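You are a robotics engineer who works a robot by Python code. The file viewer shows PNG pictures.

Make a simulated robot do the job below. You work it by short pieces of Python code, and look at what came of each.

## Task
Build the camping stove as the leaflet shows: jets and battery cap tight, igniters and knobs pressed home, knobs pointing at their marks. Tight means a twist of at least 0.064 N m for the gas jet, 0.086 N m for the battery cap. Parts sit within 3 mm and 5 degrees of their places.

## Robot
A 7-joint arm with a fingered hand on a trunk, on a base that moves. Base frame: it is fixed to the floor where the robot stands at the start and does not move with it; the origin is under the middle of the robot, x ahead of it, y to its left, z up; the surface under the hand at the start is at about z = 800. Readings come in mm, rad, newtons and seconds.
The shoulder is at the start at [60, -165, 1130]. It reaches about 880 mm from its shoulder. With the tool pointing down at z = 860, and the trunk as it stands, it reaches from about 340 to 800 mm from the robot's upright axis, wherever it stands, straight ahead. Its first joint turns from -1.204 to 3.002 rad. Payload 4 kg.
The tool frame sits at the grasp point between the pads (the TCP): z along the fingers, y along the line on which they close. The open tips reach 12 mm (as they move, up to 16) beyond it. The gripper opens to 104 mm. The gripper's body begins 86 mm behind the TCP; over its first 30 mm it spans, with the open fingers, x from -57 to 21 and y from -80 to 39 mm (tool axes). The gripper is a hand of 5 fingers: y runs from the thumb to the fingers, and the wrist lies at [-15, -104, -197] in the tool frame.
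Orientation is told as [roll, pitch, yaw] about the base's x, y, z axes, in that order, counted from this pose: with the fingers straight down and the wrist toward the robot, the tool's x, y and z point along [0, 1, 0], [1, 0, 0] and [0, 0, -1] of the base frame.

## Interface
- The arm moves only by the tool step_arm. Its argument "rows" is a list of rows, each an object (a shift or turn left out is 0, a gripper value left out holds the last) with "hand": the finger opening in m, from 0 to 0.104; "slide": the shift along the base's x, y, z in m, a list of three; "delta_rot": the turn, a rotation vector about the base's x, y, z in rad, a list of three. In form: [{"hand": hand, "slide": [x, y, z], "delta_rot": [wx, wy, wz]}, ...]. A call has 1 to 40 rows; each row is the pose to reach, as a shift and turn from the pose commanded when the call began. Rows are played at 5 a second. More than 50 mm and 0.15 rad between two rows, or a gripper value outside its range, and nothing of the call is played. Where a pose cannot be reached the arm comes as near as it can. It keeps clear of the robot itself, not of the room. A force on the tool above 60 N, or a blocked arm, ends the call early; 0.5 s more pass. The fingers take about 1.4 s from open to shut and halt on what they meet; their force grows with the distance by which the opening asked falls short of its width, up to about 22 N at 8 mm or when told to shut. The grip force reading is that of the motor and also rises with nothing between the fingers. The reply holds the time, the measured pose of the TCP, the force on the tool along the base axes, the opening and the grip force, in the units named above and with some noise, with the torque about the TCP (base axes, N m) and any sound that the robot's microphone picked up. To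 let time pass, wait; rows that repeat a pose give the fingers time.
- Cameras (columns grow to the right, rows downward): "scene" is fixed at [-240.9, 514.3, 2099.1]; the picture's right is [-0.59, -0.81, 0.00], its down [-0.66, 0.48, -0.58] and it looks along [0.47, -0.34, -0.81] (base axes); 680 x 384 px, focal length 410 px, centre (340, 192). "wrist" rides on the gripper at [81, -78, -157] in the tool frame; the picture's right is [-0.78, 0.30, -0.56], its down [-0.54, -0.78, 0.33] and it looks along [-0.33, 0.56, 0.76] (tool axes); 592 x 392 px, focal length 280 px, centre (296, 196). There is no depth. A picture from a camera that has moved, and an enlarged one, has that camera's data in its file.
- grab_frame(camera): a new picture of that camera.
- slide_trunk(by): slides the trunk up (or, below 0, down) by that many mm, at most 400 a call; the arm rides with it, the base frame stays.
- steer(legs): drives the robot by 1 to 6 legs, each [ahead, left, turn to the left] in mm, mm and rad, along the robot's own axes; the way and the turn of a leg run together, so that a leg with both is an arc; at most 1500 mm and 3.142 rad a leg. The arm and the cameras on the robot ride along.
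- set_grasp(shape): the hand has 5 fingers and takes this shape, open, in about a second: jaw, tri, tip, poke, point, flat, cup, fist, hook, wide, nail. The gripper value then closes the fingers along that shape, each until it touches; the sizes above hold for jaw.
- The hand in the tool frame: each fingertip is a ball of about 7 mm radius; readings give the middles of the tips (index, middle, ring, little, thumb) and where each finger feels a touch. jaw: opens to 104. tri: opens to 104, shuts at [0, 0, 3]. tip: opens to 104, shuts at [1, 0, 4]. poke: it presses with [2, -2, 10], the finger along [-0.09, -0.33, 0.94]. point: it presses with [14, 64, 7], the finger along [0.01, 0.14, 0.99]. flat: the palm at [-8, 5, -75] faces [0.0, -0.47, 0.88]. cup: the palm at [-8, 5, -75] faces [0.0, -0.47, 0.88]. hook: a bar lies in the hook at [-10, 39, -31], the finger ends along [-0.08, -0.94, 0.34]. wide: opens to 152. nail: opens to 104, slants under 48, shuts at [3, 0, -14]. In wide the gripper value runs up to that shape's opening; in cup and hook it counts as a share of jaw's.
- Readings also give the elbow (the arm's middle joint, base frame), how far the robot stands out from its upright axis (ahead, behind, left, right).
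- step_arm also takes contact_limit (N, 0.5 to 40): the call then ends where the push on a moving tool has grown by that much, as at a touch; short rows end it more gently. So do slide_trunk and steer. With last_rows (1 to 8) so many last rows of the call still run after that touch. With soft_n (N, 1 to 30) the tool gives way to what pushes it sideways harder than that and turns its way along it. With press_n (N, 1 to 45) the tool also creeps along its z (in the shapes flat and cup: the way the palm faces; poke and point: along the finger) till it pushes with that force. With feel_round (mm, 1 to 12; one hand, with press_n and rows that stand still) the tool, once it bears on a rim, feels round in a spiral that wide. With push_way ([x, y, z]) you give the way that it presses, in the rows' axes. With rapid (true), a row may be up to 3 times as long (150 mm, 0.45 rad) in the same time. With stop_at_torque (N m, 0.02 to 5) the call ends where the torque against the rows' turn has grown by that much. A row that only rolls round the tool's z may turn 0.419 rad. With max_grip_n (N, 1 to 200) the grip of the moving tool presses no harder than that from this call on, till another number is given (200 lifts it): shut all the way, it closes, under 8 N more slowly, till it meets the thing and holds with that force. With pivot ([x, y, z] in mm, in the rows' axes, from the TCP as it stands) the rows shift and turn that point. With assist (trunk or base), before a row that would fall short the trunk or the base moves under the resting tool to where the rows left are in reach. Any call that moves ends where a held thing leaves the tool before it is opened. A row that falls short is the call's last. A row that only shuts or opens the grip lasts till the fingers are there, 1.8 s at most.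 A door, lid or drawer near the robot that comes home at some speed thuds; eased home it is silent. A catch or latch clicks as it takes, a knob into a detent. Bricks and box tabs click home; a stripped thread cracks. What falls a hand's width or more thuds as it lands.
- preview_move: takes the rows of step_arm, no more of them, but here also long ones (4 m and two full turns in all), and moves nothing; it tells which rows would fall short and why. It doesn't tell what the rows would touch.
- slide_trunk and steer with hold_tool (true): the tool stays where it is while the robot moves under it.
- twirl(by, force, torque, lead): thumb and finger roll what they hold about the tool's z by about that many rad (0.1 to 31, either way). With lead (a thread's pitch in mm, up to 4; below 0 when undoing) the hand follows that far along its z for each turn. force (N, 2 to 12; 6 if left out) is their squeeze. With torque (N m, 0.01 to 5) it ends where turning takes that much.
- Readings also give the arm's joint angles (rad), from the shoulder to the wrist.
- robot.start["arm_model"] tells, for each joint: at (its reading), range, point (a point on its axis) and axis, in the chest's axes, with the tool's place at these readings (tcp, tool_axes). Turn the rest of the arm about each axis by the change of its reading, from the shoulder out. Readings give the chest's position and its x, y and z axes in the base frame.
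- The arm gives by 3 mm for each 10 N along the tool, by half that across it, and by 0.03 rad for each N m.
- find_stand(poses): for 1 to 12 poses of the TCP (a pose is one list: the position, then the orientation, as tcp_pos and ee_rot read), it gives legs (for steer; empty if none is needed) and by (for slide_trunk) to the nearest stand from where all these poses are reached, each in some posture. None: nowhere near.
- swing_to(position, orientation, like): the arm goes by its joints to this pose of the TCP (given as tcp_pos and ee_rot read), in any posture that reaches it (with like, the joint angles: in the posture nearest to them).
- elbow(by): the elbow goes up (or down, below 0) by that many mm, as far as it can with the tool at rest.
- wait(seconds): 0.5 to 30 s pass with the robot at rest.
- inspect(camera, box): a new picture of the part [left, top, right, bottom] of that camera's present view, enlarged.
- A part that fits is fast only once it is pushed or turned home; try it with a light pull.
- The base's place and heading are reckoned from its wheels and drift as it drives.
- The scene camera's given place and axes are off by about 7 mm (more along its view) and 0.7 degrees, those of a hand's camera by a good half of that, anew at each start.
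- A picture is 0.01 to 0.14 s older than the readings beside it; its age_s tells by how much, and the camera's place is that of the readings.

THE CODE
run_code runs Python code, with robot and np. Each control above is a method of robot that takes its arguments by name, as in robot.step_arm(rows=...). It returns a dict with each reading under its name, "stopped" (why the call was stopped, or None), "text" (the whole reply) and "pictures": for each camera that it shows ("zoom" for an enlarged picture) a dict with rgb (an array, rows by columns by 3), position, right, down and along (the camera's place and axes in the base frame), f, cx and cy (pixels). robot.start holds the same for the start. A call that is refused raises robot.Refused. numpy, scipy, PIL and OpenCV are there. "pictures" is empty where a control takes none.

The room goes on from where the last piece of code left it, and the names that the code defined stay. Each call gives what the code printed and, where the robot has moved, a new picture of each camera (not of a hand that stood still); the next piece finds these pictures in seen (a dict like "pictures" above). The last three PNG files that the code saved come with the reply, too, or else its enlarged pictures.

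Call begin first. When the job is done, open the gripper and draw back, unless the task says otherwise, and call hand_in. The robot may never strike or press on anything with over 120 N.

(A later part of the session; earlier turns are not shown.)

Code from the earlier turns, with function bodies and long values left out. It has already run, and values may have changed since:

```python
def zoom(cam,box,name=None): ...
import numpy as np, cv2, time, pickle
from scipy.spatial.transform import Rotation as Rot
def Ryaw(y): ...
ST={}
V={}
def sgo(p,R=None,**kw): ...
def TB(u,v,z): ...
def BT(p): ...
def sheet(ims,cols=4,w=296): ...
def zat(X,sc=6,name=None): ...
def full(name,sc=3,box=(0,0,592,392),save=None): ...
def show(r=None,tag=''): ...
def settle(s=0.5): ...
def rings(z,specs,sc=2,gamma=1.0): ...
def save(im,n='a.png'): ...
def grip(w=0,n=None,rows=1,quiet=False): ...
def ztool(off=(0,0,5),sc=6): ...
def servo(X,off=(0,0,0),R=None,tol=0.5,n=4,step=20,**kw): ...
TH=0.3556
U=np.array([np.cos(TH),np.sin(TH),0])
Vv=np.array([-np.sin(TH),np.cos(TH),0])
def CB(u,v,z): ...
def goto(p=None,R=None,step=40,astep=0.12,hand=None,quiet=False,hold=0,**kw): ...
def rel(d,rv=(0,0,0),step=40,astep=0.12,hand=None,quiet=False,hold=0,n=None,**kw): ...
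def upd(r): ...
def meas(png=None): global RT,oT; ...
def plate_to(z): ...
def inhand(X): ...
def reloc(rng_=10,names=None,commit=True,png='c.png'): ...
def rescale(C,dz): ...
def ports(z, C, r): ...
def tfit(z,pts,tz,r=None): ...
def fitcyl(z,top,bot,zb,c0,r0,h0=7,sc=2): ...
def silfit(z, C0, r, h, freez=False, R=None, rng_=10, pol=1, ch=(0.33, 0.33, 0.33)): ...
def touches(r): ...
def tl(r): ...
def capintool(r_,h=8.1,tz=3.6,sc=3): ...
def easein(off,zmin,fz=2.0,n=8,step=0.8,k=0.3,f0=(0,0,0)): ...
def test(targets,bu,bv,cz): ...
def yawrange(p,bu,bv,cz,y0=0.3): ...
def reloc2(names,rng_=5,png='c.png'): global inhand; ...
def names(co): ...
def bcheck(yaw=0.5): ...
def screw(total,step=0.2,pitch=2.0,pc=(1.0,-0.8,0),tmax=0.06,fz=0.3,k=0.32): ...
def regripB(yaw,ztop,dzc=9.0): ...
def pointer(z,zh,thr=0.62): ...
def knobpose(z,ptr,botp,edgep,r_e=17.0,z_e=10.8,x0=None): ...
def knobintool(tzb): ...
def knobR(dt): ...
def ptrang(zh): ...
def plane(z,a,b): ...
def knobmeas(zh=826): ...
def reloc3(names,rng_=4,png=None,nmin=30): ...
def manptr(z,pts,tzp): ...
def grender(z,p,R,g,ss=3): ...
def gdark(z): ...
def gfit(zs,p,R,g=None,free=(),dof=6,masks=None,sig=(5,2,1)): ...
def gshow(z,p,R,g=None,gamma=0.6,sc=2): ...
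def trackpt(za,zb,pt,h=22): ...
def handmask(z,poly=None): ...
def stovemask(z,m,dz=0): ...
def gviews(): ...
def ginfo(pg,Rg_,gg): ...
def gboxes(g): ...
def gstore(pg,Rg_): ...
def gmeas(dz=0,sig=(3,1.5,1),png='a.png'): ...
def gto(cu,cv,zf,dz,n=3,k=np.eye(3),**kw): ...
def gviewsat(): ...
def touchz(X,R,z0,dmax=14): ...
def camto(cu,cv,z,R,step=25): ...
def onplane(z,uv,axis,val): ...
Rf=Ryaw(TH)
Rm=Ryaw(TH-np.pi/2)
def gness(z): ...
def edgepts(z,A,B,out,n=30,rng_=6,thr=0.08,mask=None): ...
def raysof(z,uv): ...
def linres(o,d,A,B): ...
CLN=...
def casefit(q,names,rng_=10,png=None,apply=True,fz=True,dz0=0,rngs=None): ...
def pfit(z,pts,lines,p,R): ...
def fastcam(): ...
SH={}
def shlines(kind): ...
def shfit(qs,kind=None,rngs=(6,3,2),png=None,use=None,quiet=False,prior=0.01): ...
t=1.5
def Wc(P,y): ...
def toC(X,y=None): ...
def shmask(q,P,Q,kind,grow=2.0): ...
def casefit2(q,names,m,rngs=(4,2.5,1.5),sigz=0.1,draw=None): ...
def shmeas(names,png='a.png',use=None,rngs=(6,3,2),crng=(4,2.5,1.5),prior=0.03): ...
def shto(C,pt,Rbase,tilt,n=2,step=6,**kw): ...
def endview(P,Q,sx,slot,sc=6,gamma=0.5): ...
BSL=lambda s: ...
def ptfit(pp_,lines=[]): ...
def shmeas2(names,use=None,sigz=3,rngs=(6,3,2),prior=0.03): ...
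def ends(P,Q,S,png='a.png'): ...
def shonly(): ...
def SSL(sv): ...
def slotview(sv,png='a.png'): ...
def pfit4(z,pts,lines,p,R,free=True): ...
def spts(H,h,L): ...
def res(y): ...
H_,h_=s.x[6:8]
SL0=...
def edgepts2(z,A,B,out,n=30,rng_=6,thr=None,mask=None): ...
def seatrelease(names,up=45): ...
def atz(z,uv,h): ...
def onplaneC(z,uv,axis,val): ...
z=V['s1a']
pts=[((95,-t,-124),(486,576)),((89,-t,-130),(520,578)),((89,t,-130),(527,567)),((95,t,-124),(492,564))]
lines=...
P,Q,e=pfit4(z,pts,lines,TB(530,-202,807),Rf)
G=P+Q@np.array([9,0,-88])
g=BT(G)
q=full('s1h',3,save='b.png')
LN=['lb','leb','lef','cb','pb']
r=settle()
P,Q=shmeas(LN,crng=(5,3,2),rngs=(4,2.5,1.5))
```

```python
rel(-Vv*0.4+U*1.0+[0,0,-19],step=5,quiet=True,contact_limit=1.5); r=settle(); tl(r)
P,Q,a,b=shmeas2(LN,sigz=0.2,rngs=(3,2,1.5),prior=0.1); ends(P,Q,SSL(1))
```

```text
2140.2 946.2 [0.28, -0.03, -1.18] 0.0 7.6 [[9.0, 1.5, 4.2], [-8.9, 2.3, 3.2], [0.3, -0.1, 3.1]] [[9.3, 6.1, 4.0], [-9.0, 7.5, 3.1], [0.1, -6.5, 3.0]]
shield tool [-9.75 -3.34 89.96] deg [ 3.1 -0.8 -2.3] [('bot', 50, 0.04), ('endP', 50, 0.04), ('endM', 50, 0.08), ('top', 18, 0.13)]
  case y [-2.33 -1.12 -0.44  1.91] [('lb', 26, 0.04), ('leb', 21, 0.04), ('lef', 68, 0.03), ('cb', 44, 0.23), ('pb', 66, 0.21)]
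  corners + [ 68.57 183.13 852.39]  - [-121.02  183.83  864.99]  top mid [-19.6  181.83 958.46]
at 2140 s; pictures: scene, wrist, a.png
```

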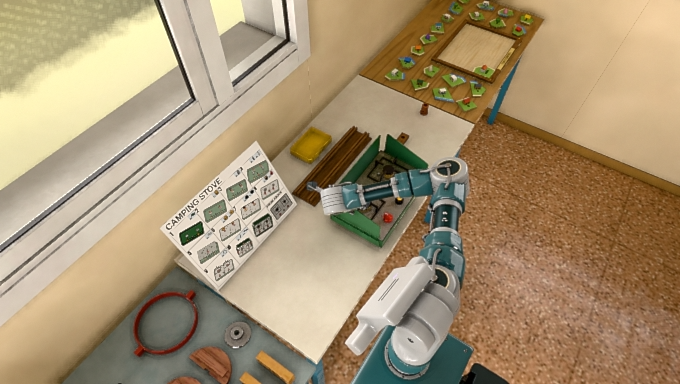

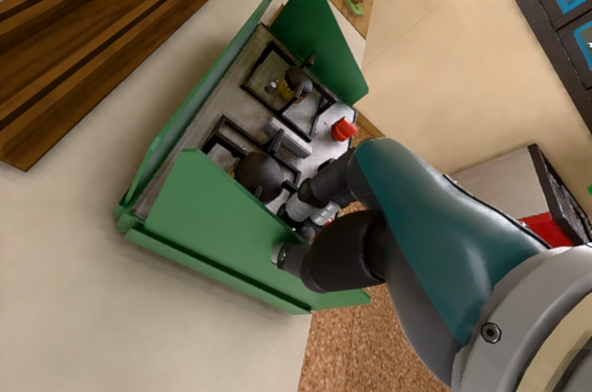

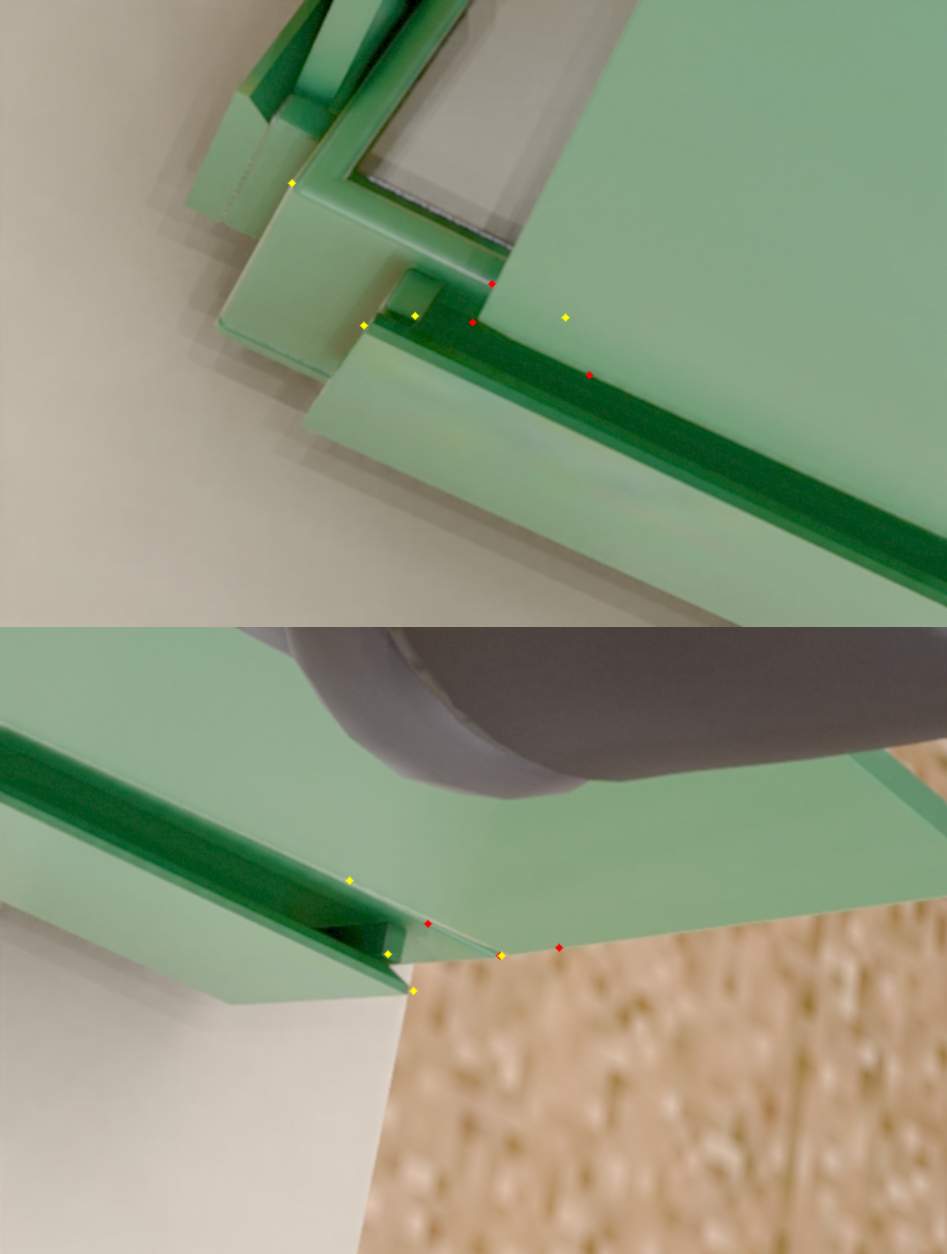

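```python
rel(Vv*0.3+[0,0,-10],step=2.5,quiet=True); r=settle(); tl(r)
SH['L']=dict(SL0); SH['L']['bot']=((-45,-t,0),(-90,-t,0),(0,0,1)); SH['L']['endP']=((95,-t,-35),(95,-t,-H_+8),(1,0,0)); SH['L']['endM']=((-95,-t,-15),(-95,-t,-h_+8),(-1,0,0))
P,Q,a,b=shmeas2(LN,sigz=0.2,rngs=(3,2,1.5),prior=0.1)
if a[2]<846:
    rel(U*min(3.5,71.6-a[0]),step=1.5,quiet=True); r=settle(); tl(r)
    P,Q,a,b=shmeas2(LN,sigz=0.2,rngs=(3,2,1.5),prior=0.1)
ends(P,Q,SSL(1))
```

```text
2141.9 936.7 [0.16, -0.01, -0.81] 0.0 7.5 [[9.0, 0.7, 3.2], [-9.6, 2.0, 3.0], [0.4, -0.3, 3.0]] [[9.3, 6.1, 4.0], [-9.0, 7.5, 3.1], [0.1, -6.5, 3.0]]
shield tool [-9.69 -3.05 89.93] deg [ 2.91 -0.79 -2.16] [('bot', 50, 0.03), ('endP', 50, 0.03), ('endM', 50, 0.05), ('top', 18, 0.13)]
  case y [-2.16 -0.89 -0.58  1.79] [('lb', 24, 0.03), ('leb', 18, 0.04), ('lef', 68, 0.04), ('cb', 43, 0.23), ('pb', 68, 0.29)]
  corners + [ 68.54 182.89 842.97]  - [-121.05  184.1   855.38]  top mid [-19.73 182.15 948.95]
2143.5 936.0 [-0.54, -0.01, -0.98] 0.0 7.3 [[9.0, 0.7, 4.2], [-8.4, 2.1, 3.4], [0.2, -0.9, 3.1]] [[9.3, 6.1, 4.0], [-9.0, 7.5, 3.1], [0.1, -6.5, 3.0]]
shield tool [-9.71 -2.91 90.09] deg [ 2.86 -0.82 -2.11] [('bot', 50, 0.04), ('endP', 50, 0.02), ('endM', 50, 0.05), ('top', 18, 0.13)]
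  case y [-1.9  -0.08 -0.27  1.95] [('lb', 25, 0.03), ('leb', 22, 0.02), ('lef', 68, 0.03), ('cb', 43, 0.21), ('pb', 68, 0.21)]
  corners + [ 71.05 182.6  842.15]  - [-118.52  183.89  854.82]  top mid [-17.08 181.83 948.26]
at 2143 s; pictures: scene, wrist, a.png
```

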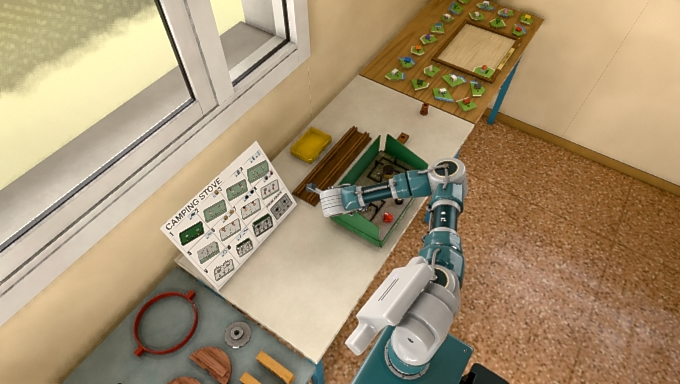

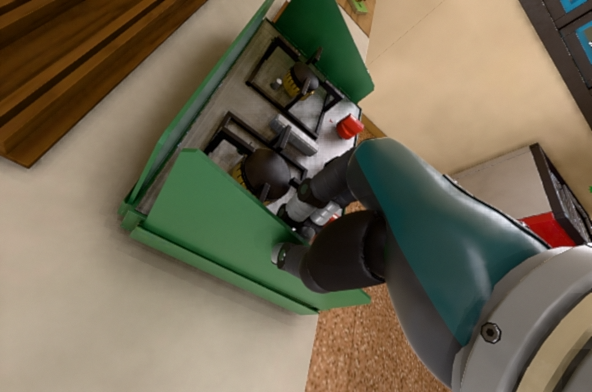

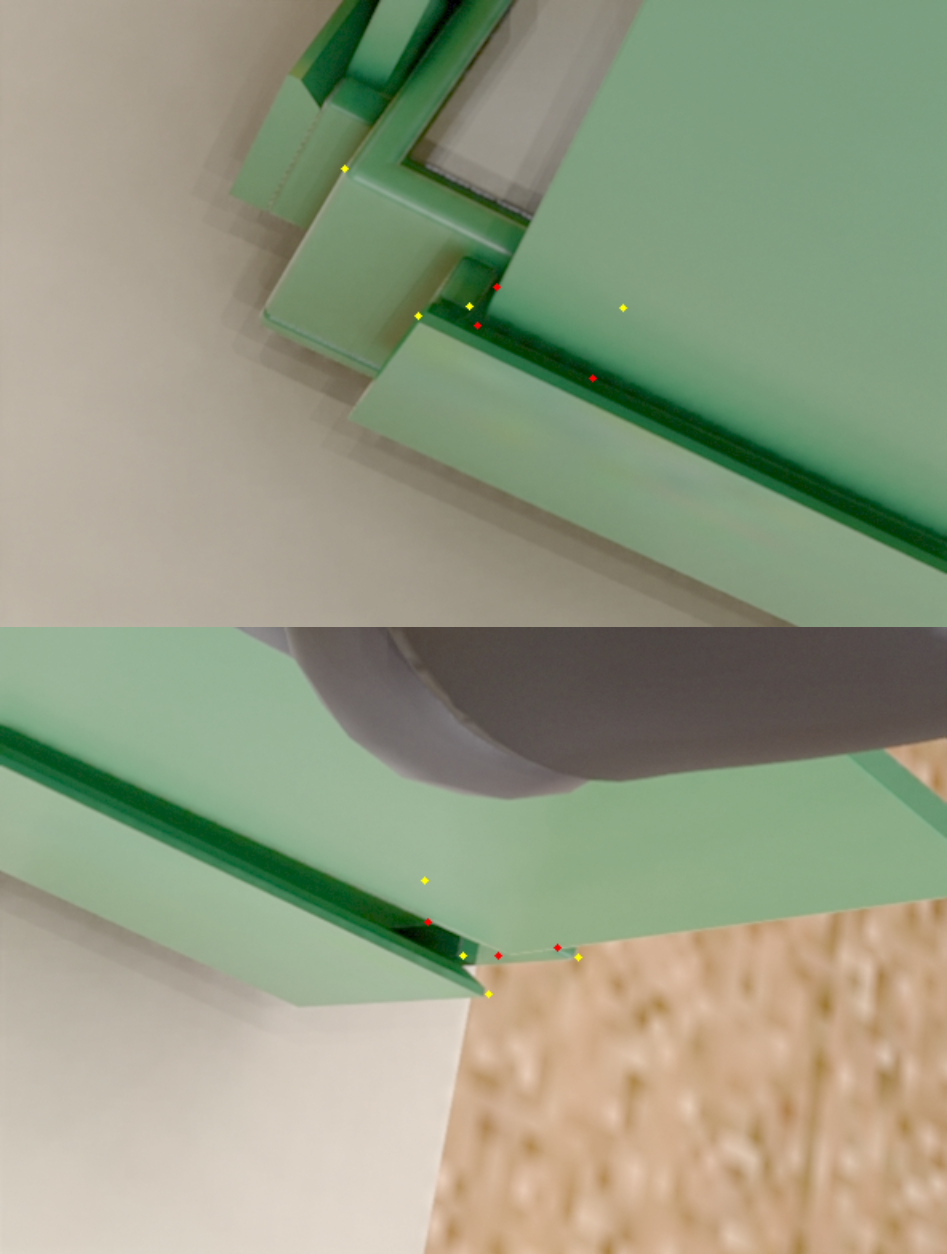

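```python
rel(U*0.4+[0,0,-13],step=2,quiet=True,contact_limit=2.5); r=settle(); tl(r)
SH['L']['endM']=((-95,-t,-30),(-95,-t,-h_+8),(-1,0,0)); SH['L']['endP']=((95,-t,-45),(95,-t,-H_+8),(1,0,0))
P,Q,a,b=shmeas2(LN,sigz=0.2,rngs=(3,2,1.5),prior=0.1,use=['endP','endM','top']); ends(P,Q,SSL(1))
```

```text
2145.7 922.9 [-0.27, -0.1, -0.66] 0.0 7.7 [[9.2, 1.5, 4.4], [-8.2, 2.1, 2.4], [0.0, -2.3, 2.9]] [[9.3, 6.1, 4.0], [-7.8, 7.1, 3.4], [0.1, -6.5, 3.0]]
shield tool [-10.28  -1.99  88.51] deg [ 1.87 -1.17 -2.88] [('endP', 50, 0.02), ('endM', 50, 0.03), ('top', 18, 0.05)]
  case y [-2.21 -0.16 -0.23  1.91] [('lb', 23, 0.02), ('leb', 13, 0.03), ('lef', 68, 0.03), ('cb', 42, 0.2), ('pb', 68, 0.15)]
  corners + [ 70.91 182.98 829.83]  - [-118.56  181.88  844.02]  top mid [-16.36 182.83 936.64]
at 2146 s; pictures: scene, wrist, a.png
```

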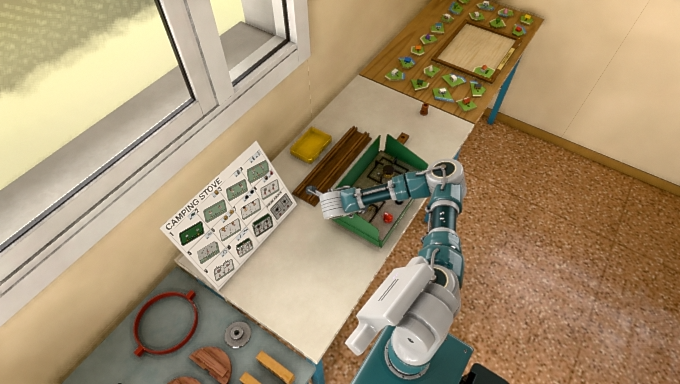

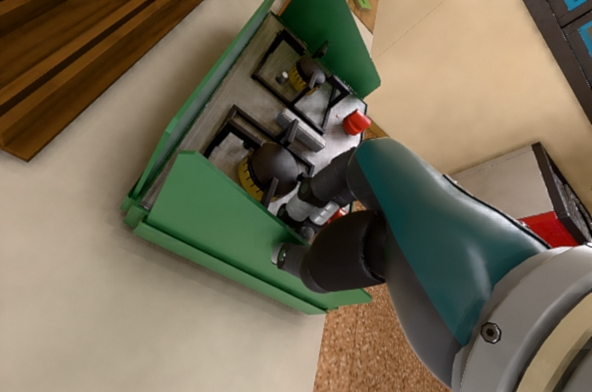

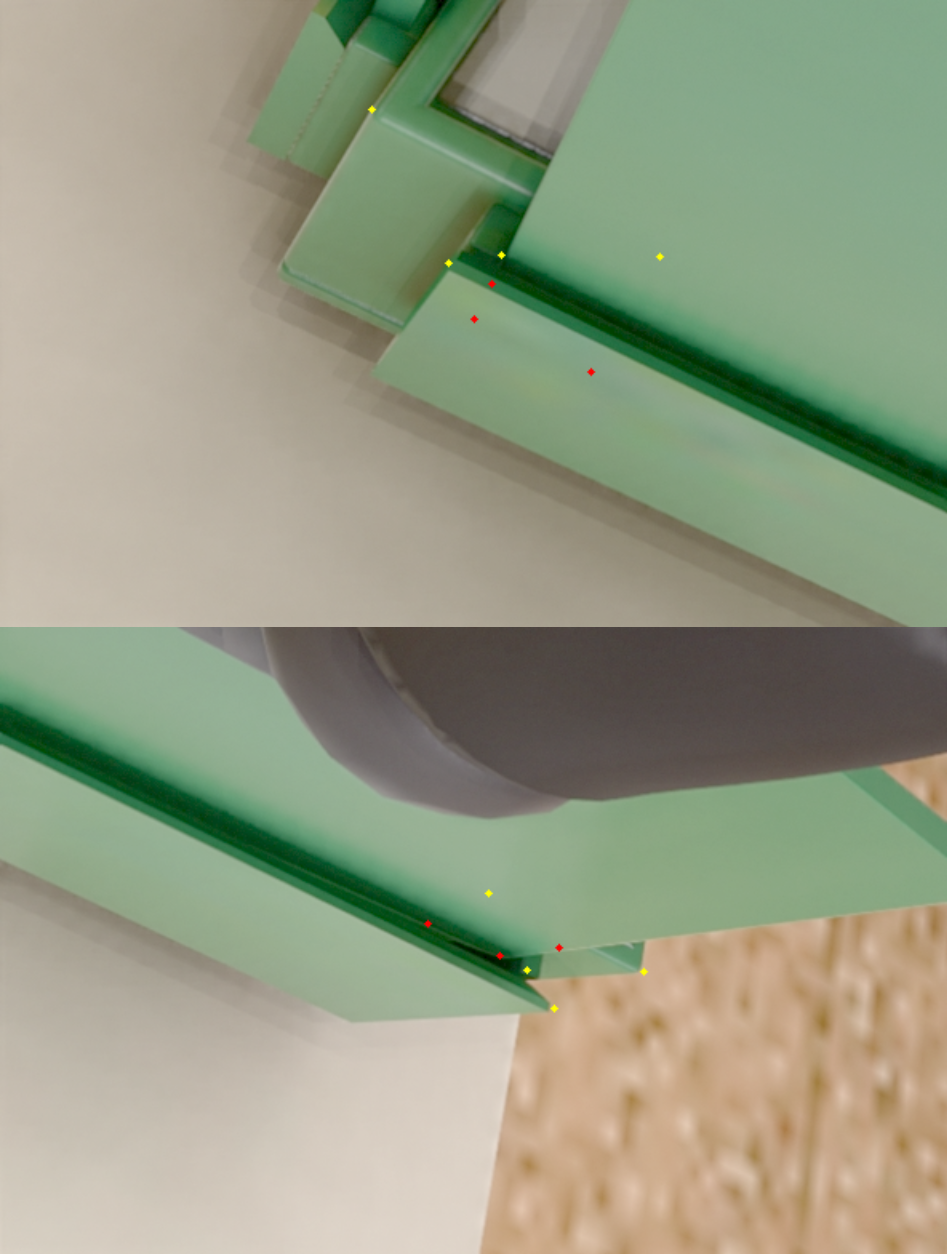

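```python
rel((0,0,-4),step=2,quiet=True,contact_limit=2.5); r=settle(); tl(r)
P,Q,a,b=shmeas2(LN,sigz=0.2,rngs=(3,2,1.5),prior=0.1,use=['endP','endM','top'])
assert b[2]<843.5
ang=np.arcsin((b[2]-a[2])/190); pv=(P+Q@np.array([0,0,-6]))-ST['p']
rel(-U*0.3+[0,0,-2],-Vv*ang,n=6,quiet=True,pivot=[float(x) for x in pv]); r=settle(); tl(r)
SH['L']['endM']=((-95,-t,-40),(-95,-t,-h_+8),(-1,0,0)); SH['L']['endP']=((95,-t,-60),(95,-t,-H_+8),(1,0,0))
P,Q,a,b=shmeas2(LN,sigz=0.2,rngs=(3,2,1.5),prior=0.1,use=['endP','endM','top'])
r=rel((0,0,-16),step=1.5,contact_limit=2.5,quiet=True); r=settle(); tl(r)
P,Q,a,b=shmeas2(LN,sigz=0.2,rngs=(3,2,1.5),prior=0.1,use=['endP','endM','top']); ends(P,Q,SSL(1))
```

```text
2146.9 919.3 [-0.13, -0.52, -0.8] 0.0 8.3 [[9.6, 1.6, 3.7], [-8.5, 1.4, 3.4], [0.2, -2.3, 3.4]] [[9.3, 6.1, 4.0], [-7.8, 7.1, 3.4], [0.1, -6.5, 3.0]]
shield tool [-10.57  -2.71  88.37] deg [ 2.36 -1.37 -2.91] [('endP', 50, 0.02), ('endM', 50, 0.02), ('top', 18, 0.06)]
  case y [-3.28 -0.49 -0.48  1.94] [('lb', 18, 0.03), ('leb', 14, 0.06), ('lef', 68, 0.02), ('cb', 41, 0.18), ('pb', 67, 0.31)]
  corners + [ 70.61 182.92 826.07]  - [-118.79  181.75  841.04]  top mid [-16.2  181.84 933.24]
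2149.5 917.3 [-0.72, -0.08, -0.11] 0.0 7.6 [[10.0, 0.7, 3.7], [-7.9, 1.6, 2.7], [1.9, -1.2, 2.8]] [[9.9, 5.9, 3.9], [-7.8, 7.1, 3.4], [0.6, -7.7, 3.4]]
shield tool [-10.22  -3.2   88.67] deg [ 2.77 -1.45 -2.7 ] [('endP', 50, 0.01), ('endM', 50, 0.02), ('top', 18, 0.05)]
  case y [-2.71 -0.61 -0.58  2.51] [('lb', 27, 0.02), ('leb', 18, 0.03), ('lef', 68, 0.03), ('cb', 45, 0.15), ('pb', 65, 0.15)]
  corners + [ 72.23 183.02 831.12]  - [-117.77  182.53  830.52]  top mid [-23.08 181.68 930.81]
 t 2151.9 p [331.5  30.8 909.3] e [ 0.03 -0.04 -1.26] raw [323.7, 41.0, 911.5] F [-1.6, -0.8, -0.1] T [-0.01, 0.03, 0.02] w 0.0 g 8.0 stop: stopped in row 9: the force on the tool changed by as much as was asked; the commanded pose now lies on the row's line, as far along as the tool got
    | touch: [[9.8, 0.9, 4.7], [-8.7, 1.7, 3.0], -, -, [0.7, -1.4, 3.0]]
    | stops so far: 1, the hardest at 63 N
    | stopped in row 9: the force on the tool changed by as much as was asked; the commanded pose now lies on the row's line, as far along as the tool got
2152.4 909.3 [-1.41, -0.67, 0.22] 0.0 7.7 [[10.2, 0.8, 4.0], [-8.6, 2.0, 4.0], [0.7, -2.0, 3.3]] [[9.9, 5.9, 3.9], [-7.8, 7.1, 3.4], [0.6, -7.7, 3.4]]
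shield tool [-10.93  -4.55  88.77] deg [ 3.76 -1.76 -2.99] [('endP', 50, 0.01), ('endM', 50, 0.06), ('top', 17, 0.07)]
  case y [-3.22 -0.75 -0.57  0.67] [('lb', 32, 0.02), ('leb', 15, 0.04), ('lef', 69, 0.02), ('cb', 43, 0.19), ('pb', 67, 0.17)]
  corners + [ 72.11 184.52 820.51]  - [-117.89  183.1   821.24]  top mid [-22.49 180.98 920.83]
at 2152 s; pictures: scene, wrist, a.png
```

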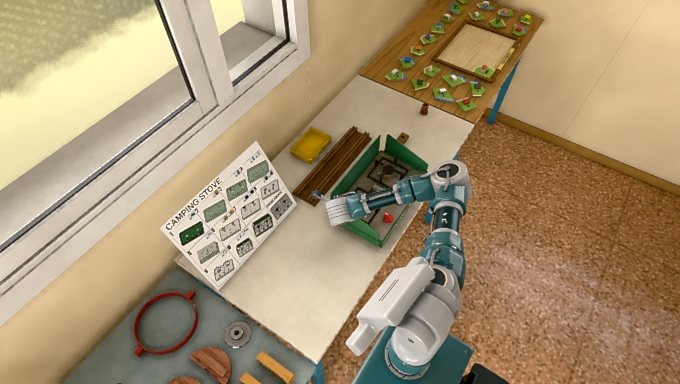

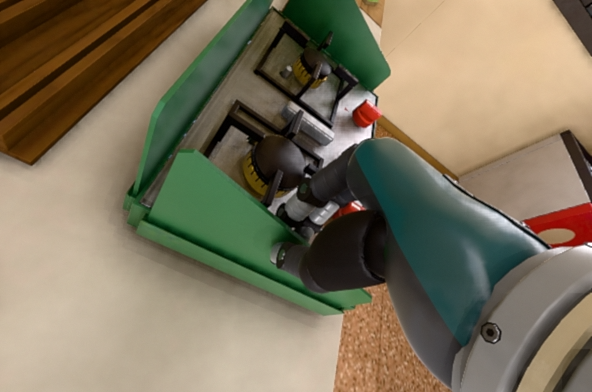

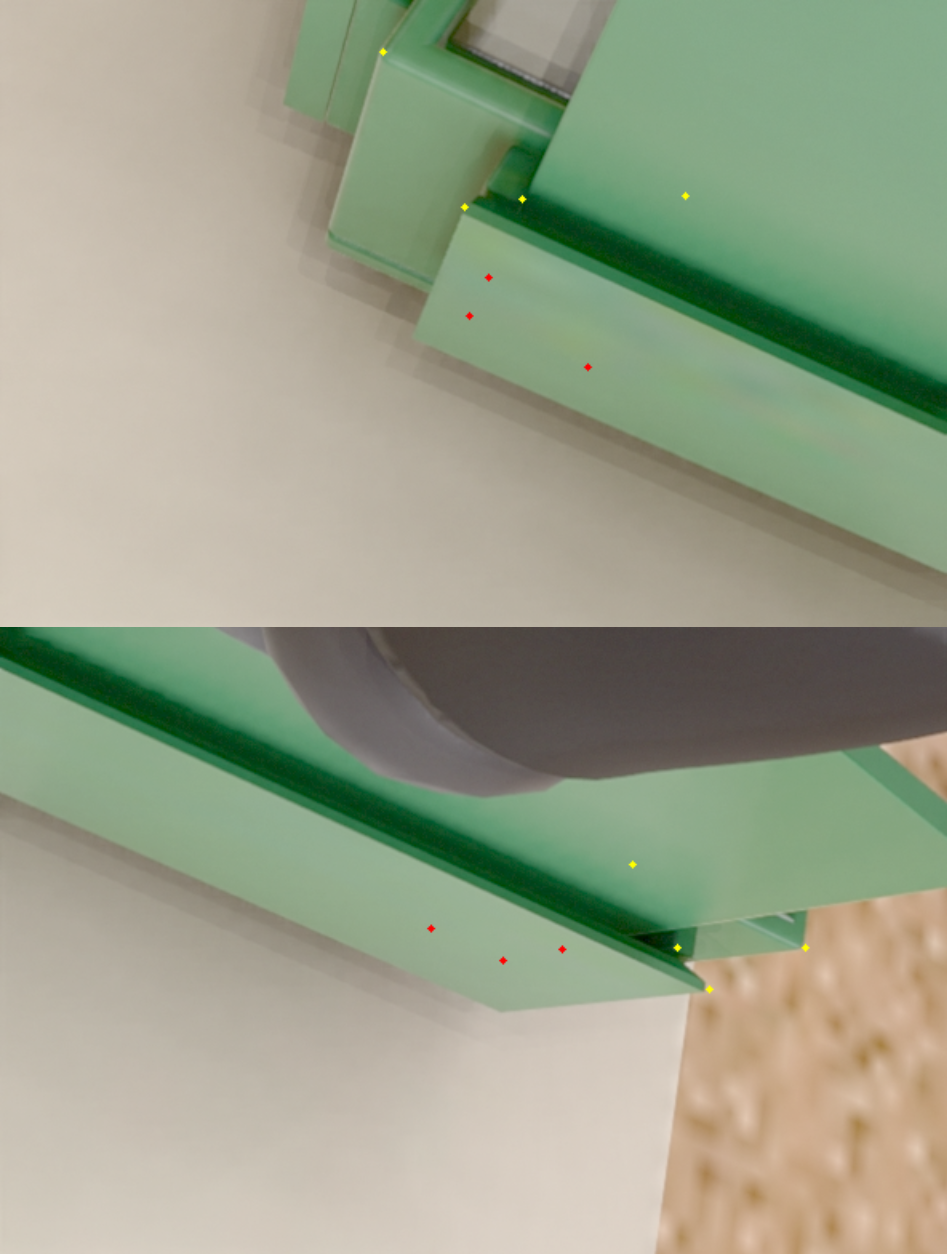

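```python
rel(-U*2.0+Vv*0.8+[0,0,0.8],step=1,quiet=True); r=settle(); tl(r)
P,Q,a,b=shmeas2(LN,sigz=0.2,rngs=(3,2,1.5),prior=0.1,use=['endP','endM','top'])
P,Q,a,b=seatrelease(LN); save(V['cur']['rgb'],'a.png')
```

```text
2153.8 909.6 [0.18, 0.48, -0.75] 0.0 8.0 [[9.8, 1.6, 4.4], [-8.5, 2.1, 3.1], [1.1, -1.2, 3.2]] [[9.9, 5.9, 3.9], [-7.8, 7.1, 3.4], [0.6, -7.7, 3.4]]
shield tool [-10.61  -3.88  88.77] deg [ 3.25 -1.7  -2.98] [('endP', 50, 0.01), ('endM', 50, 0.05), ('top', 18, 0.06)]
  case y [-3.28 -1.08 -0.7   0.67] [('lb', 31, 0.02), ('leb', 15, 0.08), ('lef', 69, 0.03), ('cb', 43, 0.18), ('pb', 68, 0.15)]
  corners + [ 70.51 184.84 820.95]  - [-119.49  183.4   821.27]  top mid [-24.31 182.2  921.1 ]
909.6 [0.19, 0.21, -0.28]
909.7 [0.03, -0.09, 1.44]
909.0 [-0.27, -0.38, 3.84]
shield tool [-10.79  -3.05  88.27] deg [ 2.64 -1.72 -2.71] [('endP', 50, 0.01), ('endM', 50, 0.05), ('top', 18, 0.06)]
  case y [-2.86 -0.84 -0.51  0.53] [('lb', 30, 0.03), ('leb', 14, 0.08), ('lef', 68, 0.02), ('cb', 43, 0.17), ('pb', 67, 0.18)]
  corners + [ 70.52 183.88 820.83]  - [-119.48  183.4   820.96]  top mid [-24.42 182.84 920.89]
909.1 [-0.02, -0.13, 2.18]
909.4 [-0.73, -0.46, 0.26]
shield tool [-10.76  -3.52  88.71] deg [ 2.95 -1.7  -2.7 ] [('endP', 50, 0.01), ('endM', 50, 0.07), ('top', 19, 0.06)]
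  case y [-3.44 -0.91 -0.78  0.53] [('lb', 26, 0.02), ('leb', 16, 0.03), ('lef', 69, 0.02), ('cb', 43, 0.13), ('pb', 67, 0.17)]
  corners + [ 70.49 184.13 820.71]  - [-119.51  183.61  821.01]  top mid [-24.35 182.44 920.85]
2161.3 909.3 [0.05, 0.15, -0.3] 20.1 0.0 [] [[8.2, 18.5, 4.4], [-9.4, 17.5, 3.9], [0.4, -19.6, 2.5]]
shield tool [-10.93  -3.48  88.68] deg [ 2.86 -1.72 -2.76] [('endP', 50, 0.01), ('endM', 49, 0.06), ('top', 19, 0.05)]
  case y [-3.5  -0.92 -0.71  0.48] [('lb', 26, 0.02), ('leb', 16, 0.06), ('lef', 69, 0.02), ('cb', 43, 0.16), ('pb', 68, 0.15)]
  corners + [ 70.56 184.19 820.58]  - [-119.44  183.55  820.99]  top mid [-24.22 182.59 920.78]
2165.2 966.8 [-0.08, 0.23, -0.16] 20.1 0.0 [] [[8.2, 18.5, 4.4], [-9.4, 17.5, 3.9], [0.4, -19.6, 2.5]]
shield tool [-11.41  -4.78 145.76] deg [ 2.82 -1.72 -3.02] [('endP', 50, 0.01), ('top', 25, 0.05)]
  case y [-1.73 -0.95 -0.56  0.29] [('lb', 28, 0.05), ('leb', 23, 0.04), ('lef', 68, 0.04), ('cb', 49, 0.22), ('pb', 64, 0.1)]
  corners + [ 70.59 184.25 821.03]  - [-119.4   182.73  820.88]  top mid [-24.48 182.31 920.95]
at 2165 s; pictures: scene, wrist, a.png
```

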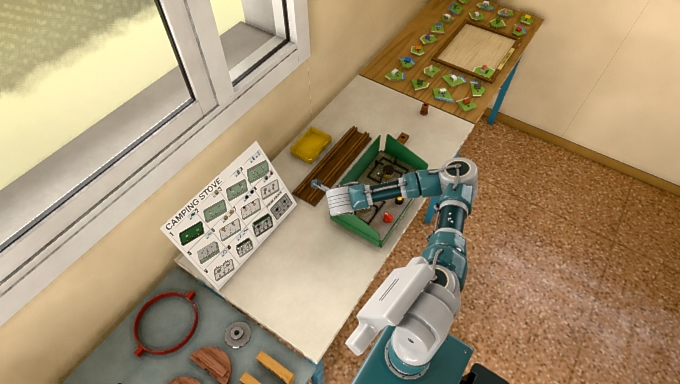

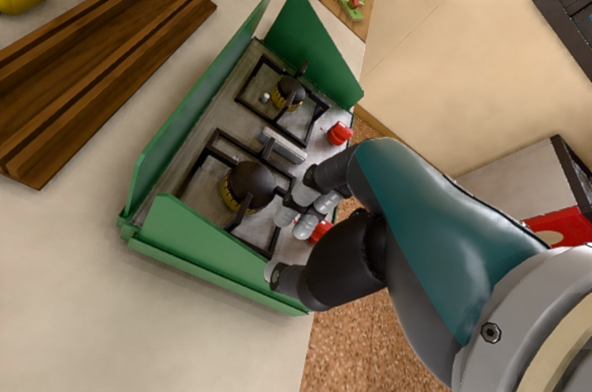

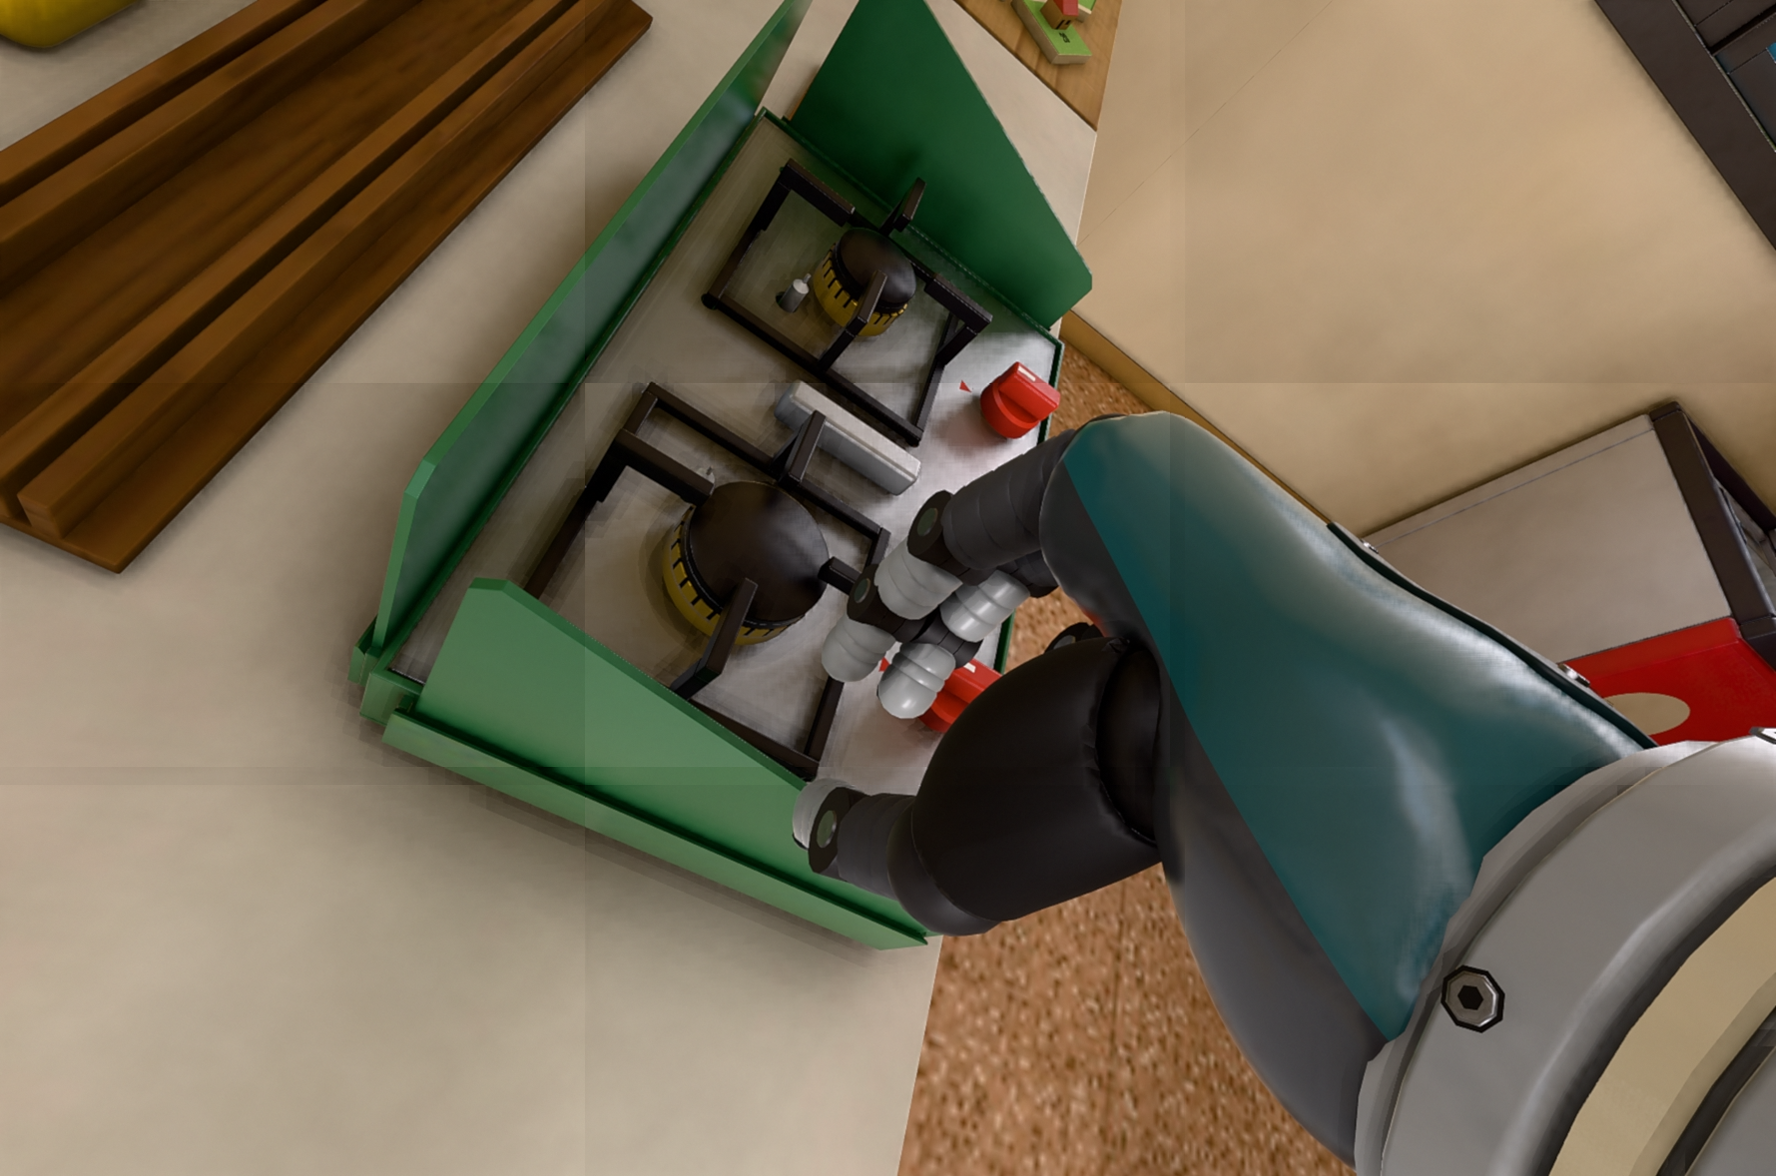

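```python
rel((0,0,50),step=20,quiet=True)
camto(80,180,1015,Rm)
za=zat(CB(78,176,900),6); V['lla']=za; save(rings(za,[],2,0.5),'a.png')
sgo(CB(-20,-10,1045),Rf,step=25,astep=0.1,quiet=True); settle(); q=full('fin1',3,save='b.png')
```

```text
cam [  80.66  179.68 1173.87] tcp [   2.98  100.25 1014.75]
at 2173 s; pictures: scene, wrist, a.png, b.png
```

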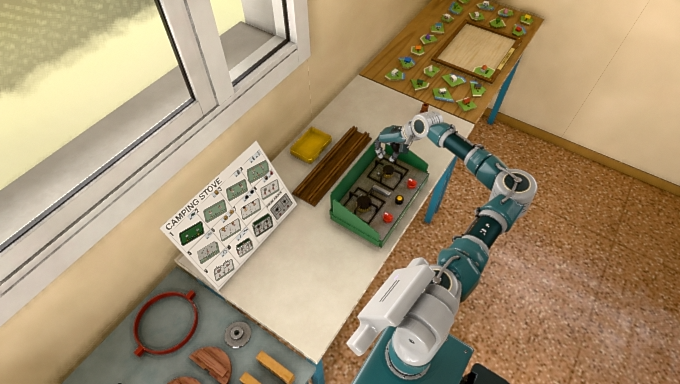

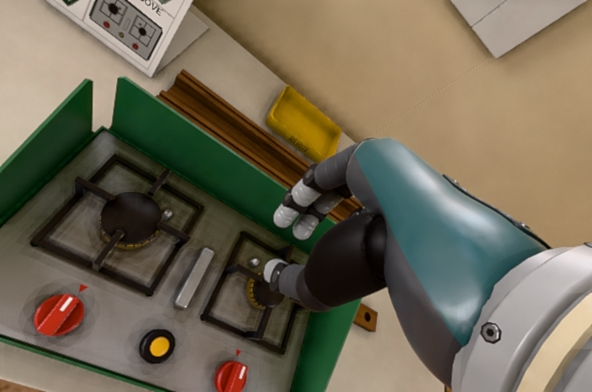

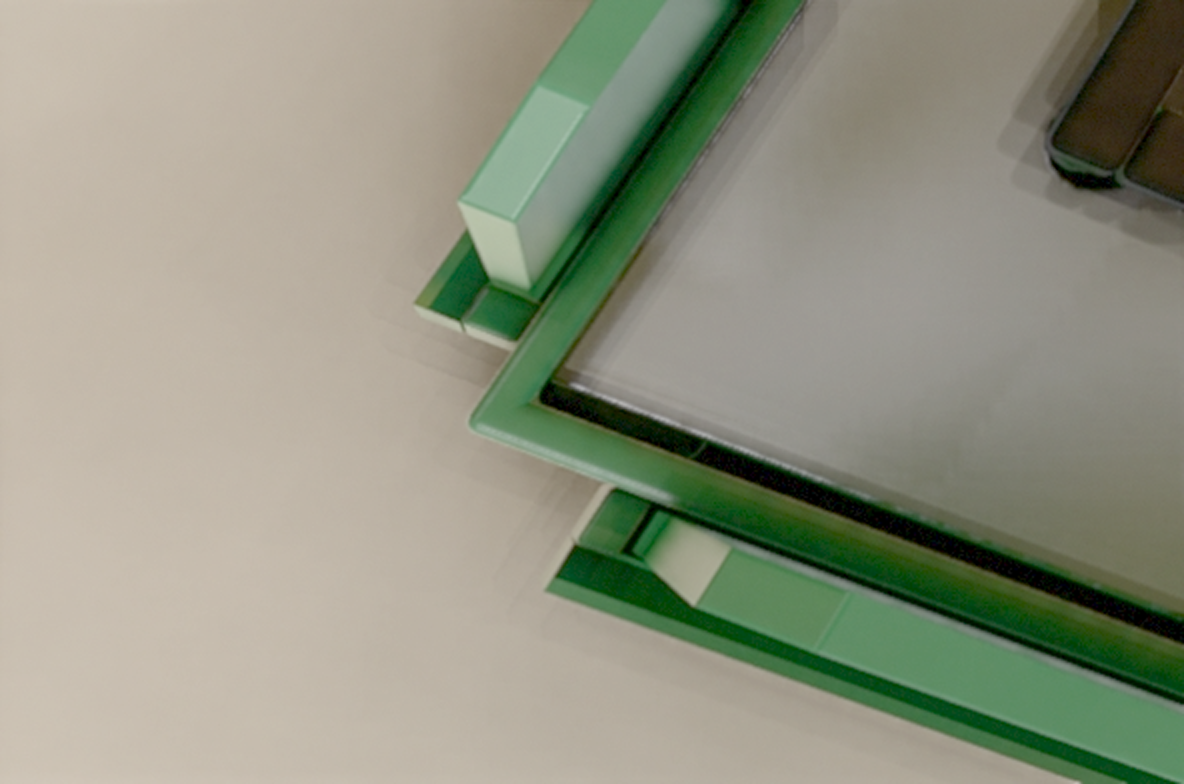

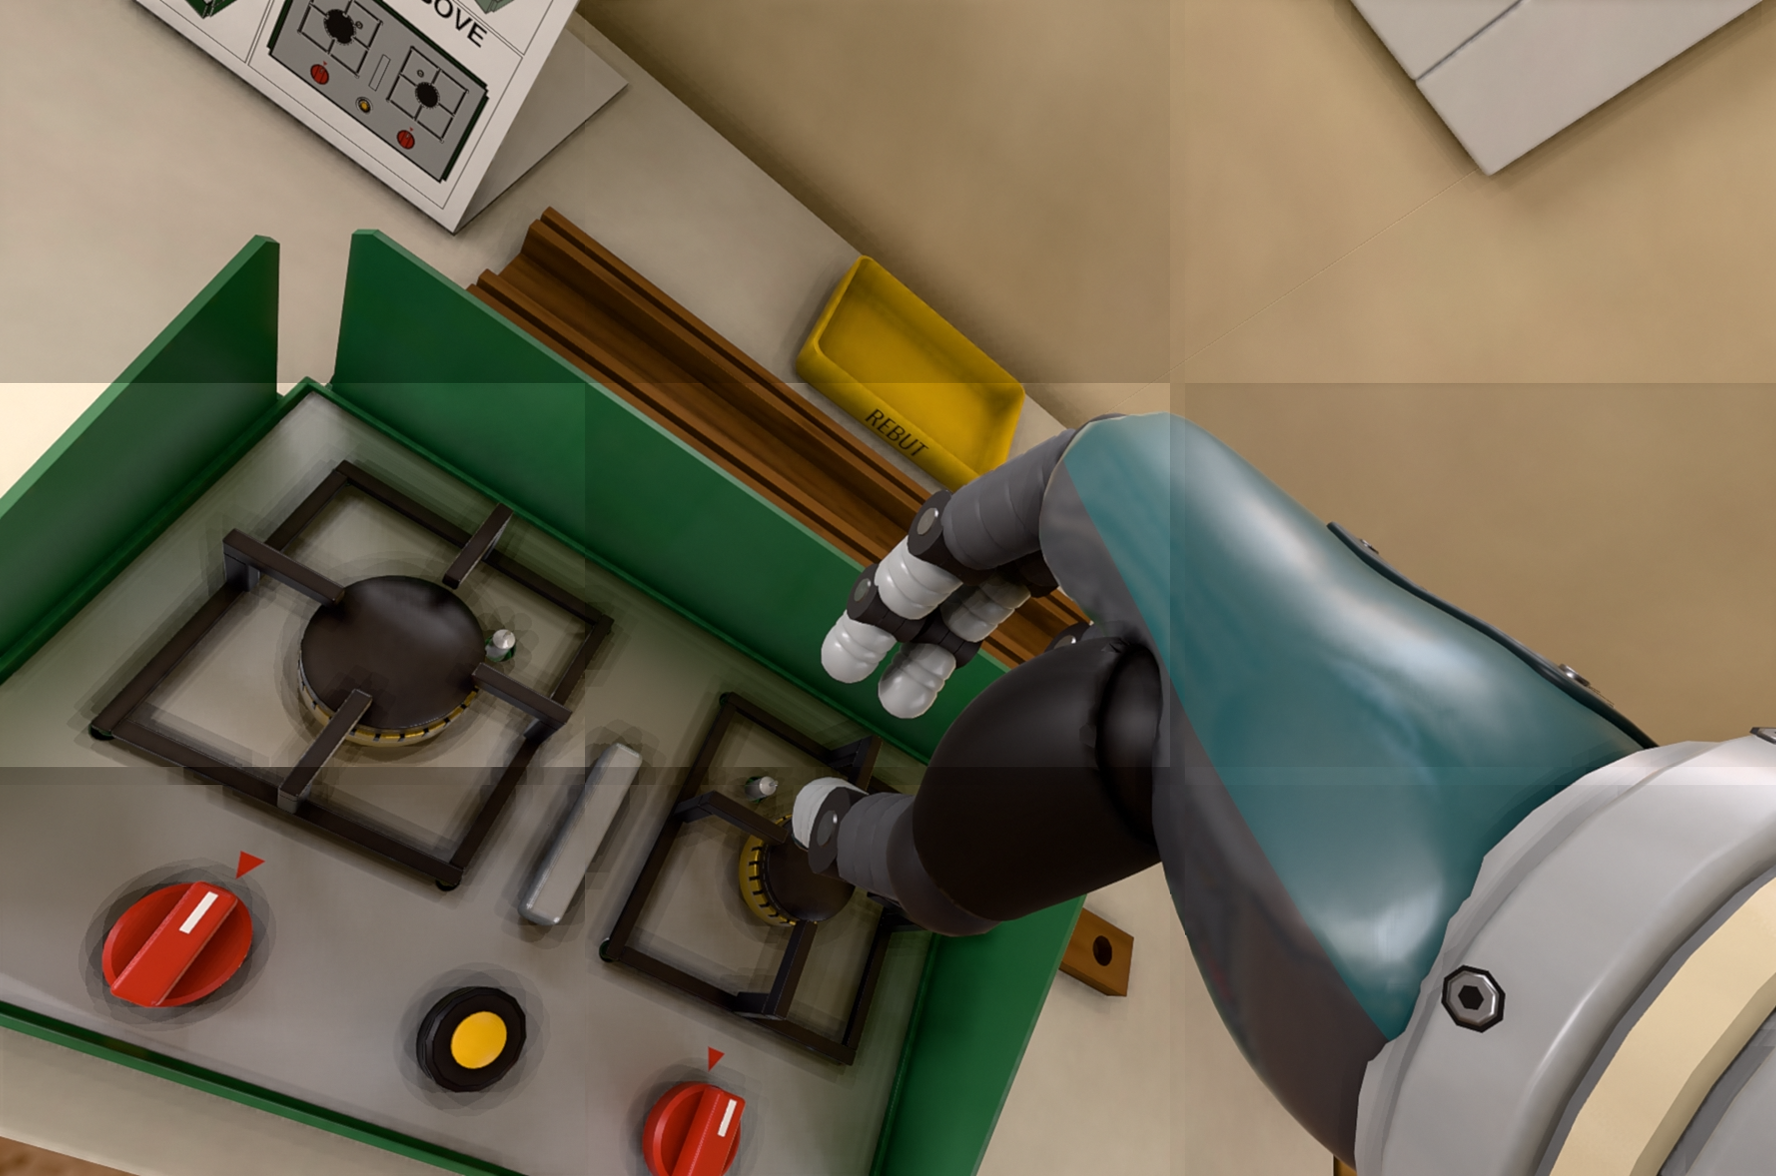

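```python
za=V['lla']; dzz=0.5
rc=atz(za,(467,430),850); off=np.array([86,180,0])-rc*[1,1,0]
for nm,uv,h in (('back top outer',(459,203),944),('back top inner',(513,221),944),('left top outer',(696,606),942),('left top inner',(729,547),942)):
    print(nm,(atz(za,uv,h)+off).round(2))
ims=[]
for cv in (90,-90):
    camto(-75,cv+35,1015,Rf)
    z=zat(CB(0,cv,870),2.6); V['finb%d'%cv]=z; ims.append(rings(z,[],1,0.6))
    z=zat(CB(-95,cv,870),4); ims.append(rings(z,[],1,0.7) if z is not None else np.zeros((392,592,3),np.uint8))
save(sheet(ims,2,592),'a.png')
```

```text
back top outer [ 91.79 170.85 943.5 ]
back top inner [ 89.13 170.72 943.5 ]
left top outer [ 70.9  183.73 941.5 ]
left top inner [ 71.08 180.82 941.5 ]
cam [ -74.08  124.99 1175.44] tcp [   4.41   48.   1015.51]
cam [ -72.98  -54.33 1173.18] tcp [   6.2  -131.36 1013.62]
at 2177 s; pictures: scene, wrist, a.png
```

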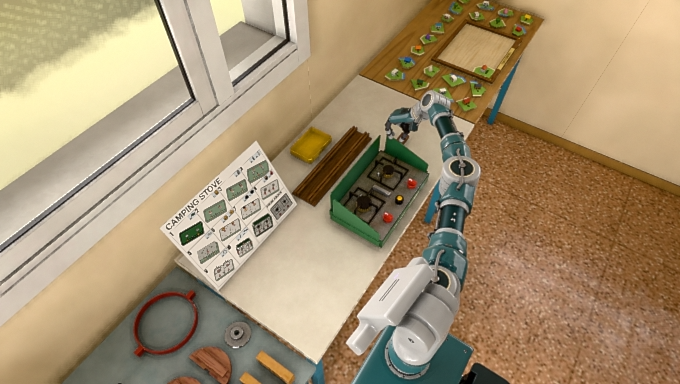

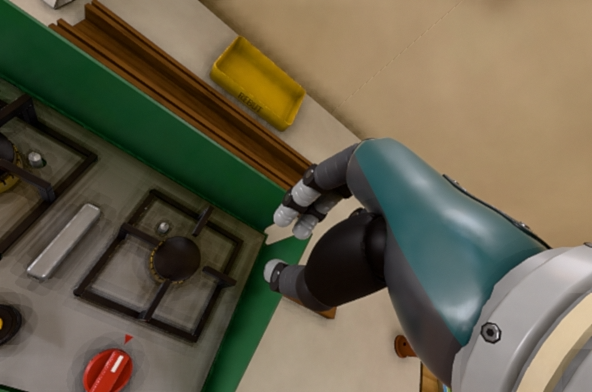

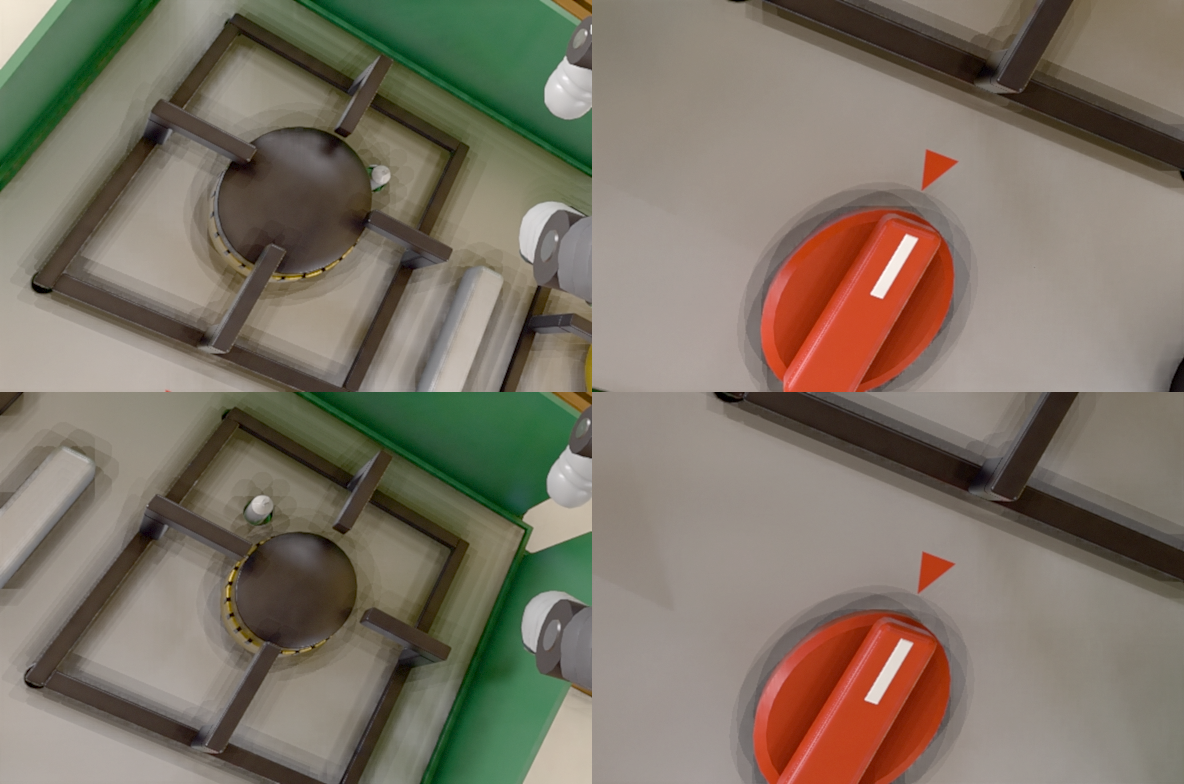

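```python
sgo(TB(320,-250,1110),Rf,step=25,quiet=True)
grip(100,15,quiet=True)
r=upd(robot.steer(legs=[[-220,0,0]])); show(r); r=settle(2.0); print(BT(ST['p']))
z=zoom('scene',[270,90,490,260]); save(z['rgb'],'a.png')
save(robot.start['pictures']['scene']['rgb'],'b.png')
```

```text
t 2183.2 p [ 183.1 -197.9 1112.4] e [ 0.   -0.01  0.36] raw [176.1, -189.8, 1112.2] F [0.4, 0.1, 1.2] T [-0.02, 0.0, 0.02] w 97.1 g 0.1 stop: None
    | stops so far: 1, the hardest at 63 N
[ 102.84 -249.16 1112.26]
at 2185 s; pictures: scene, wrist, a.png, b.png
```

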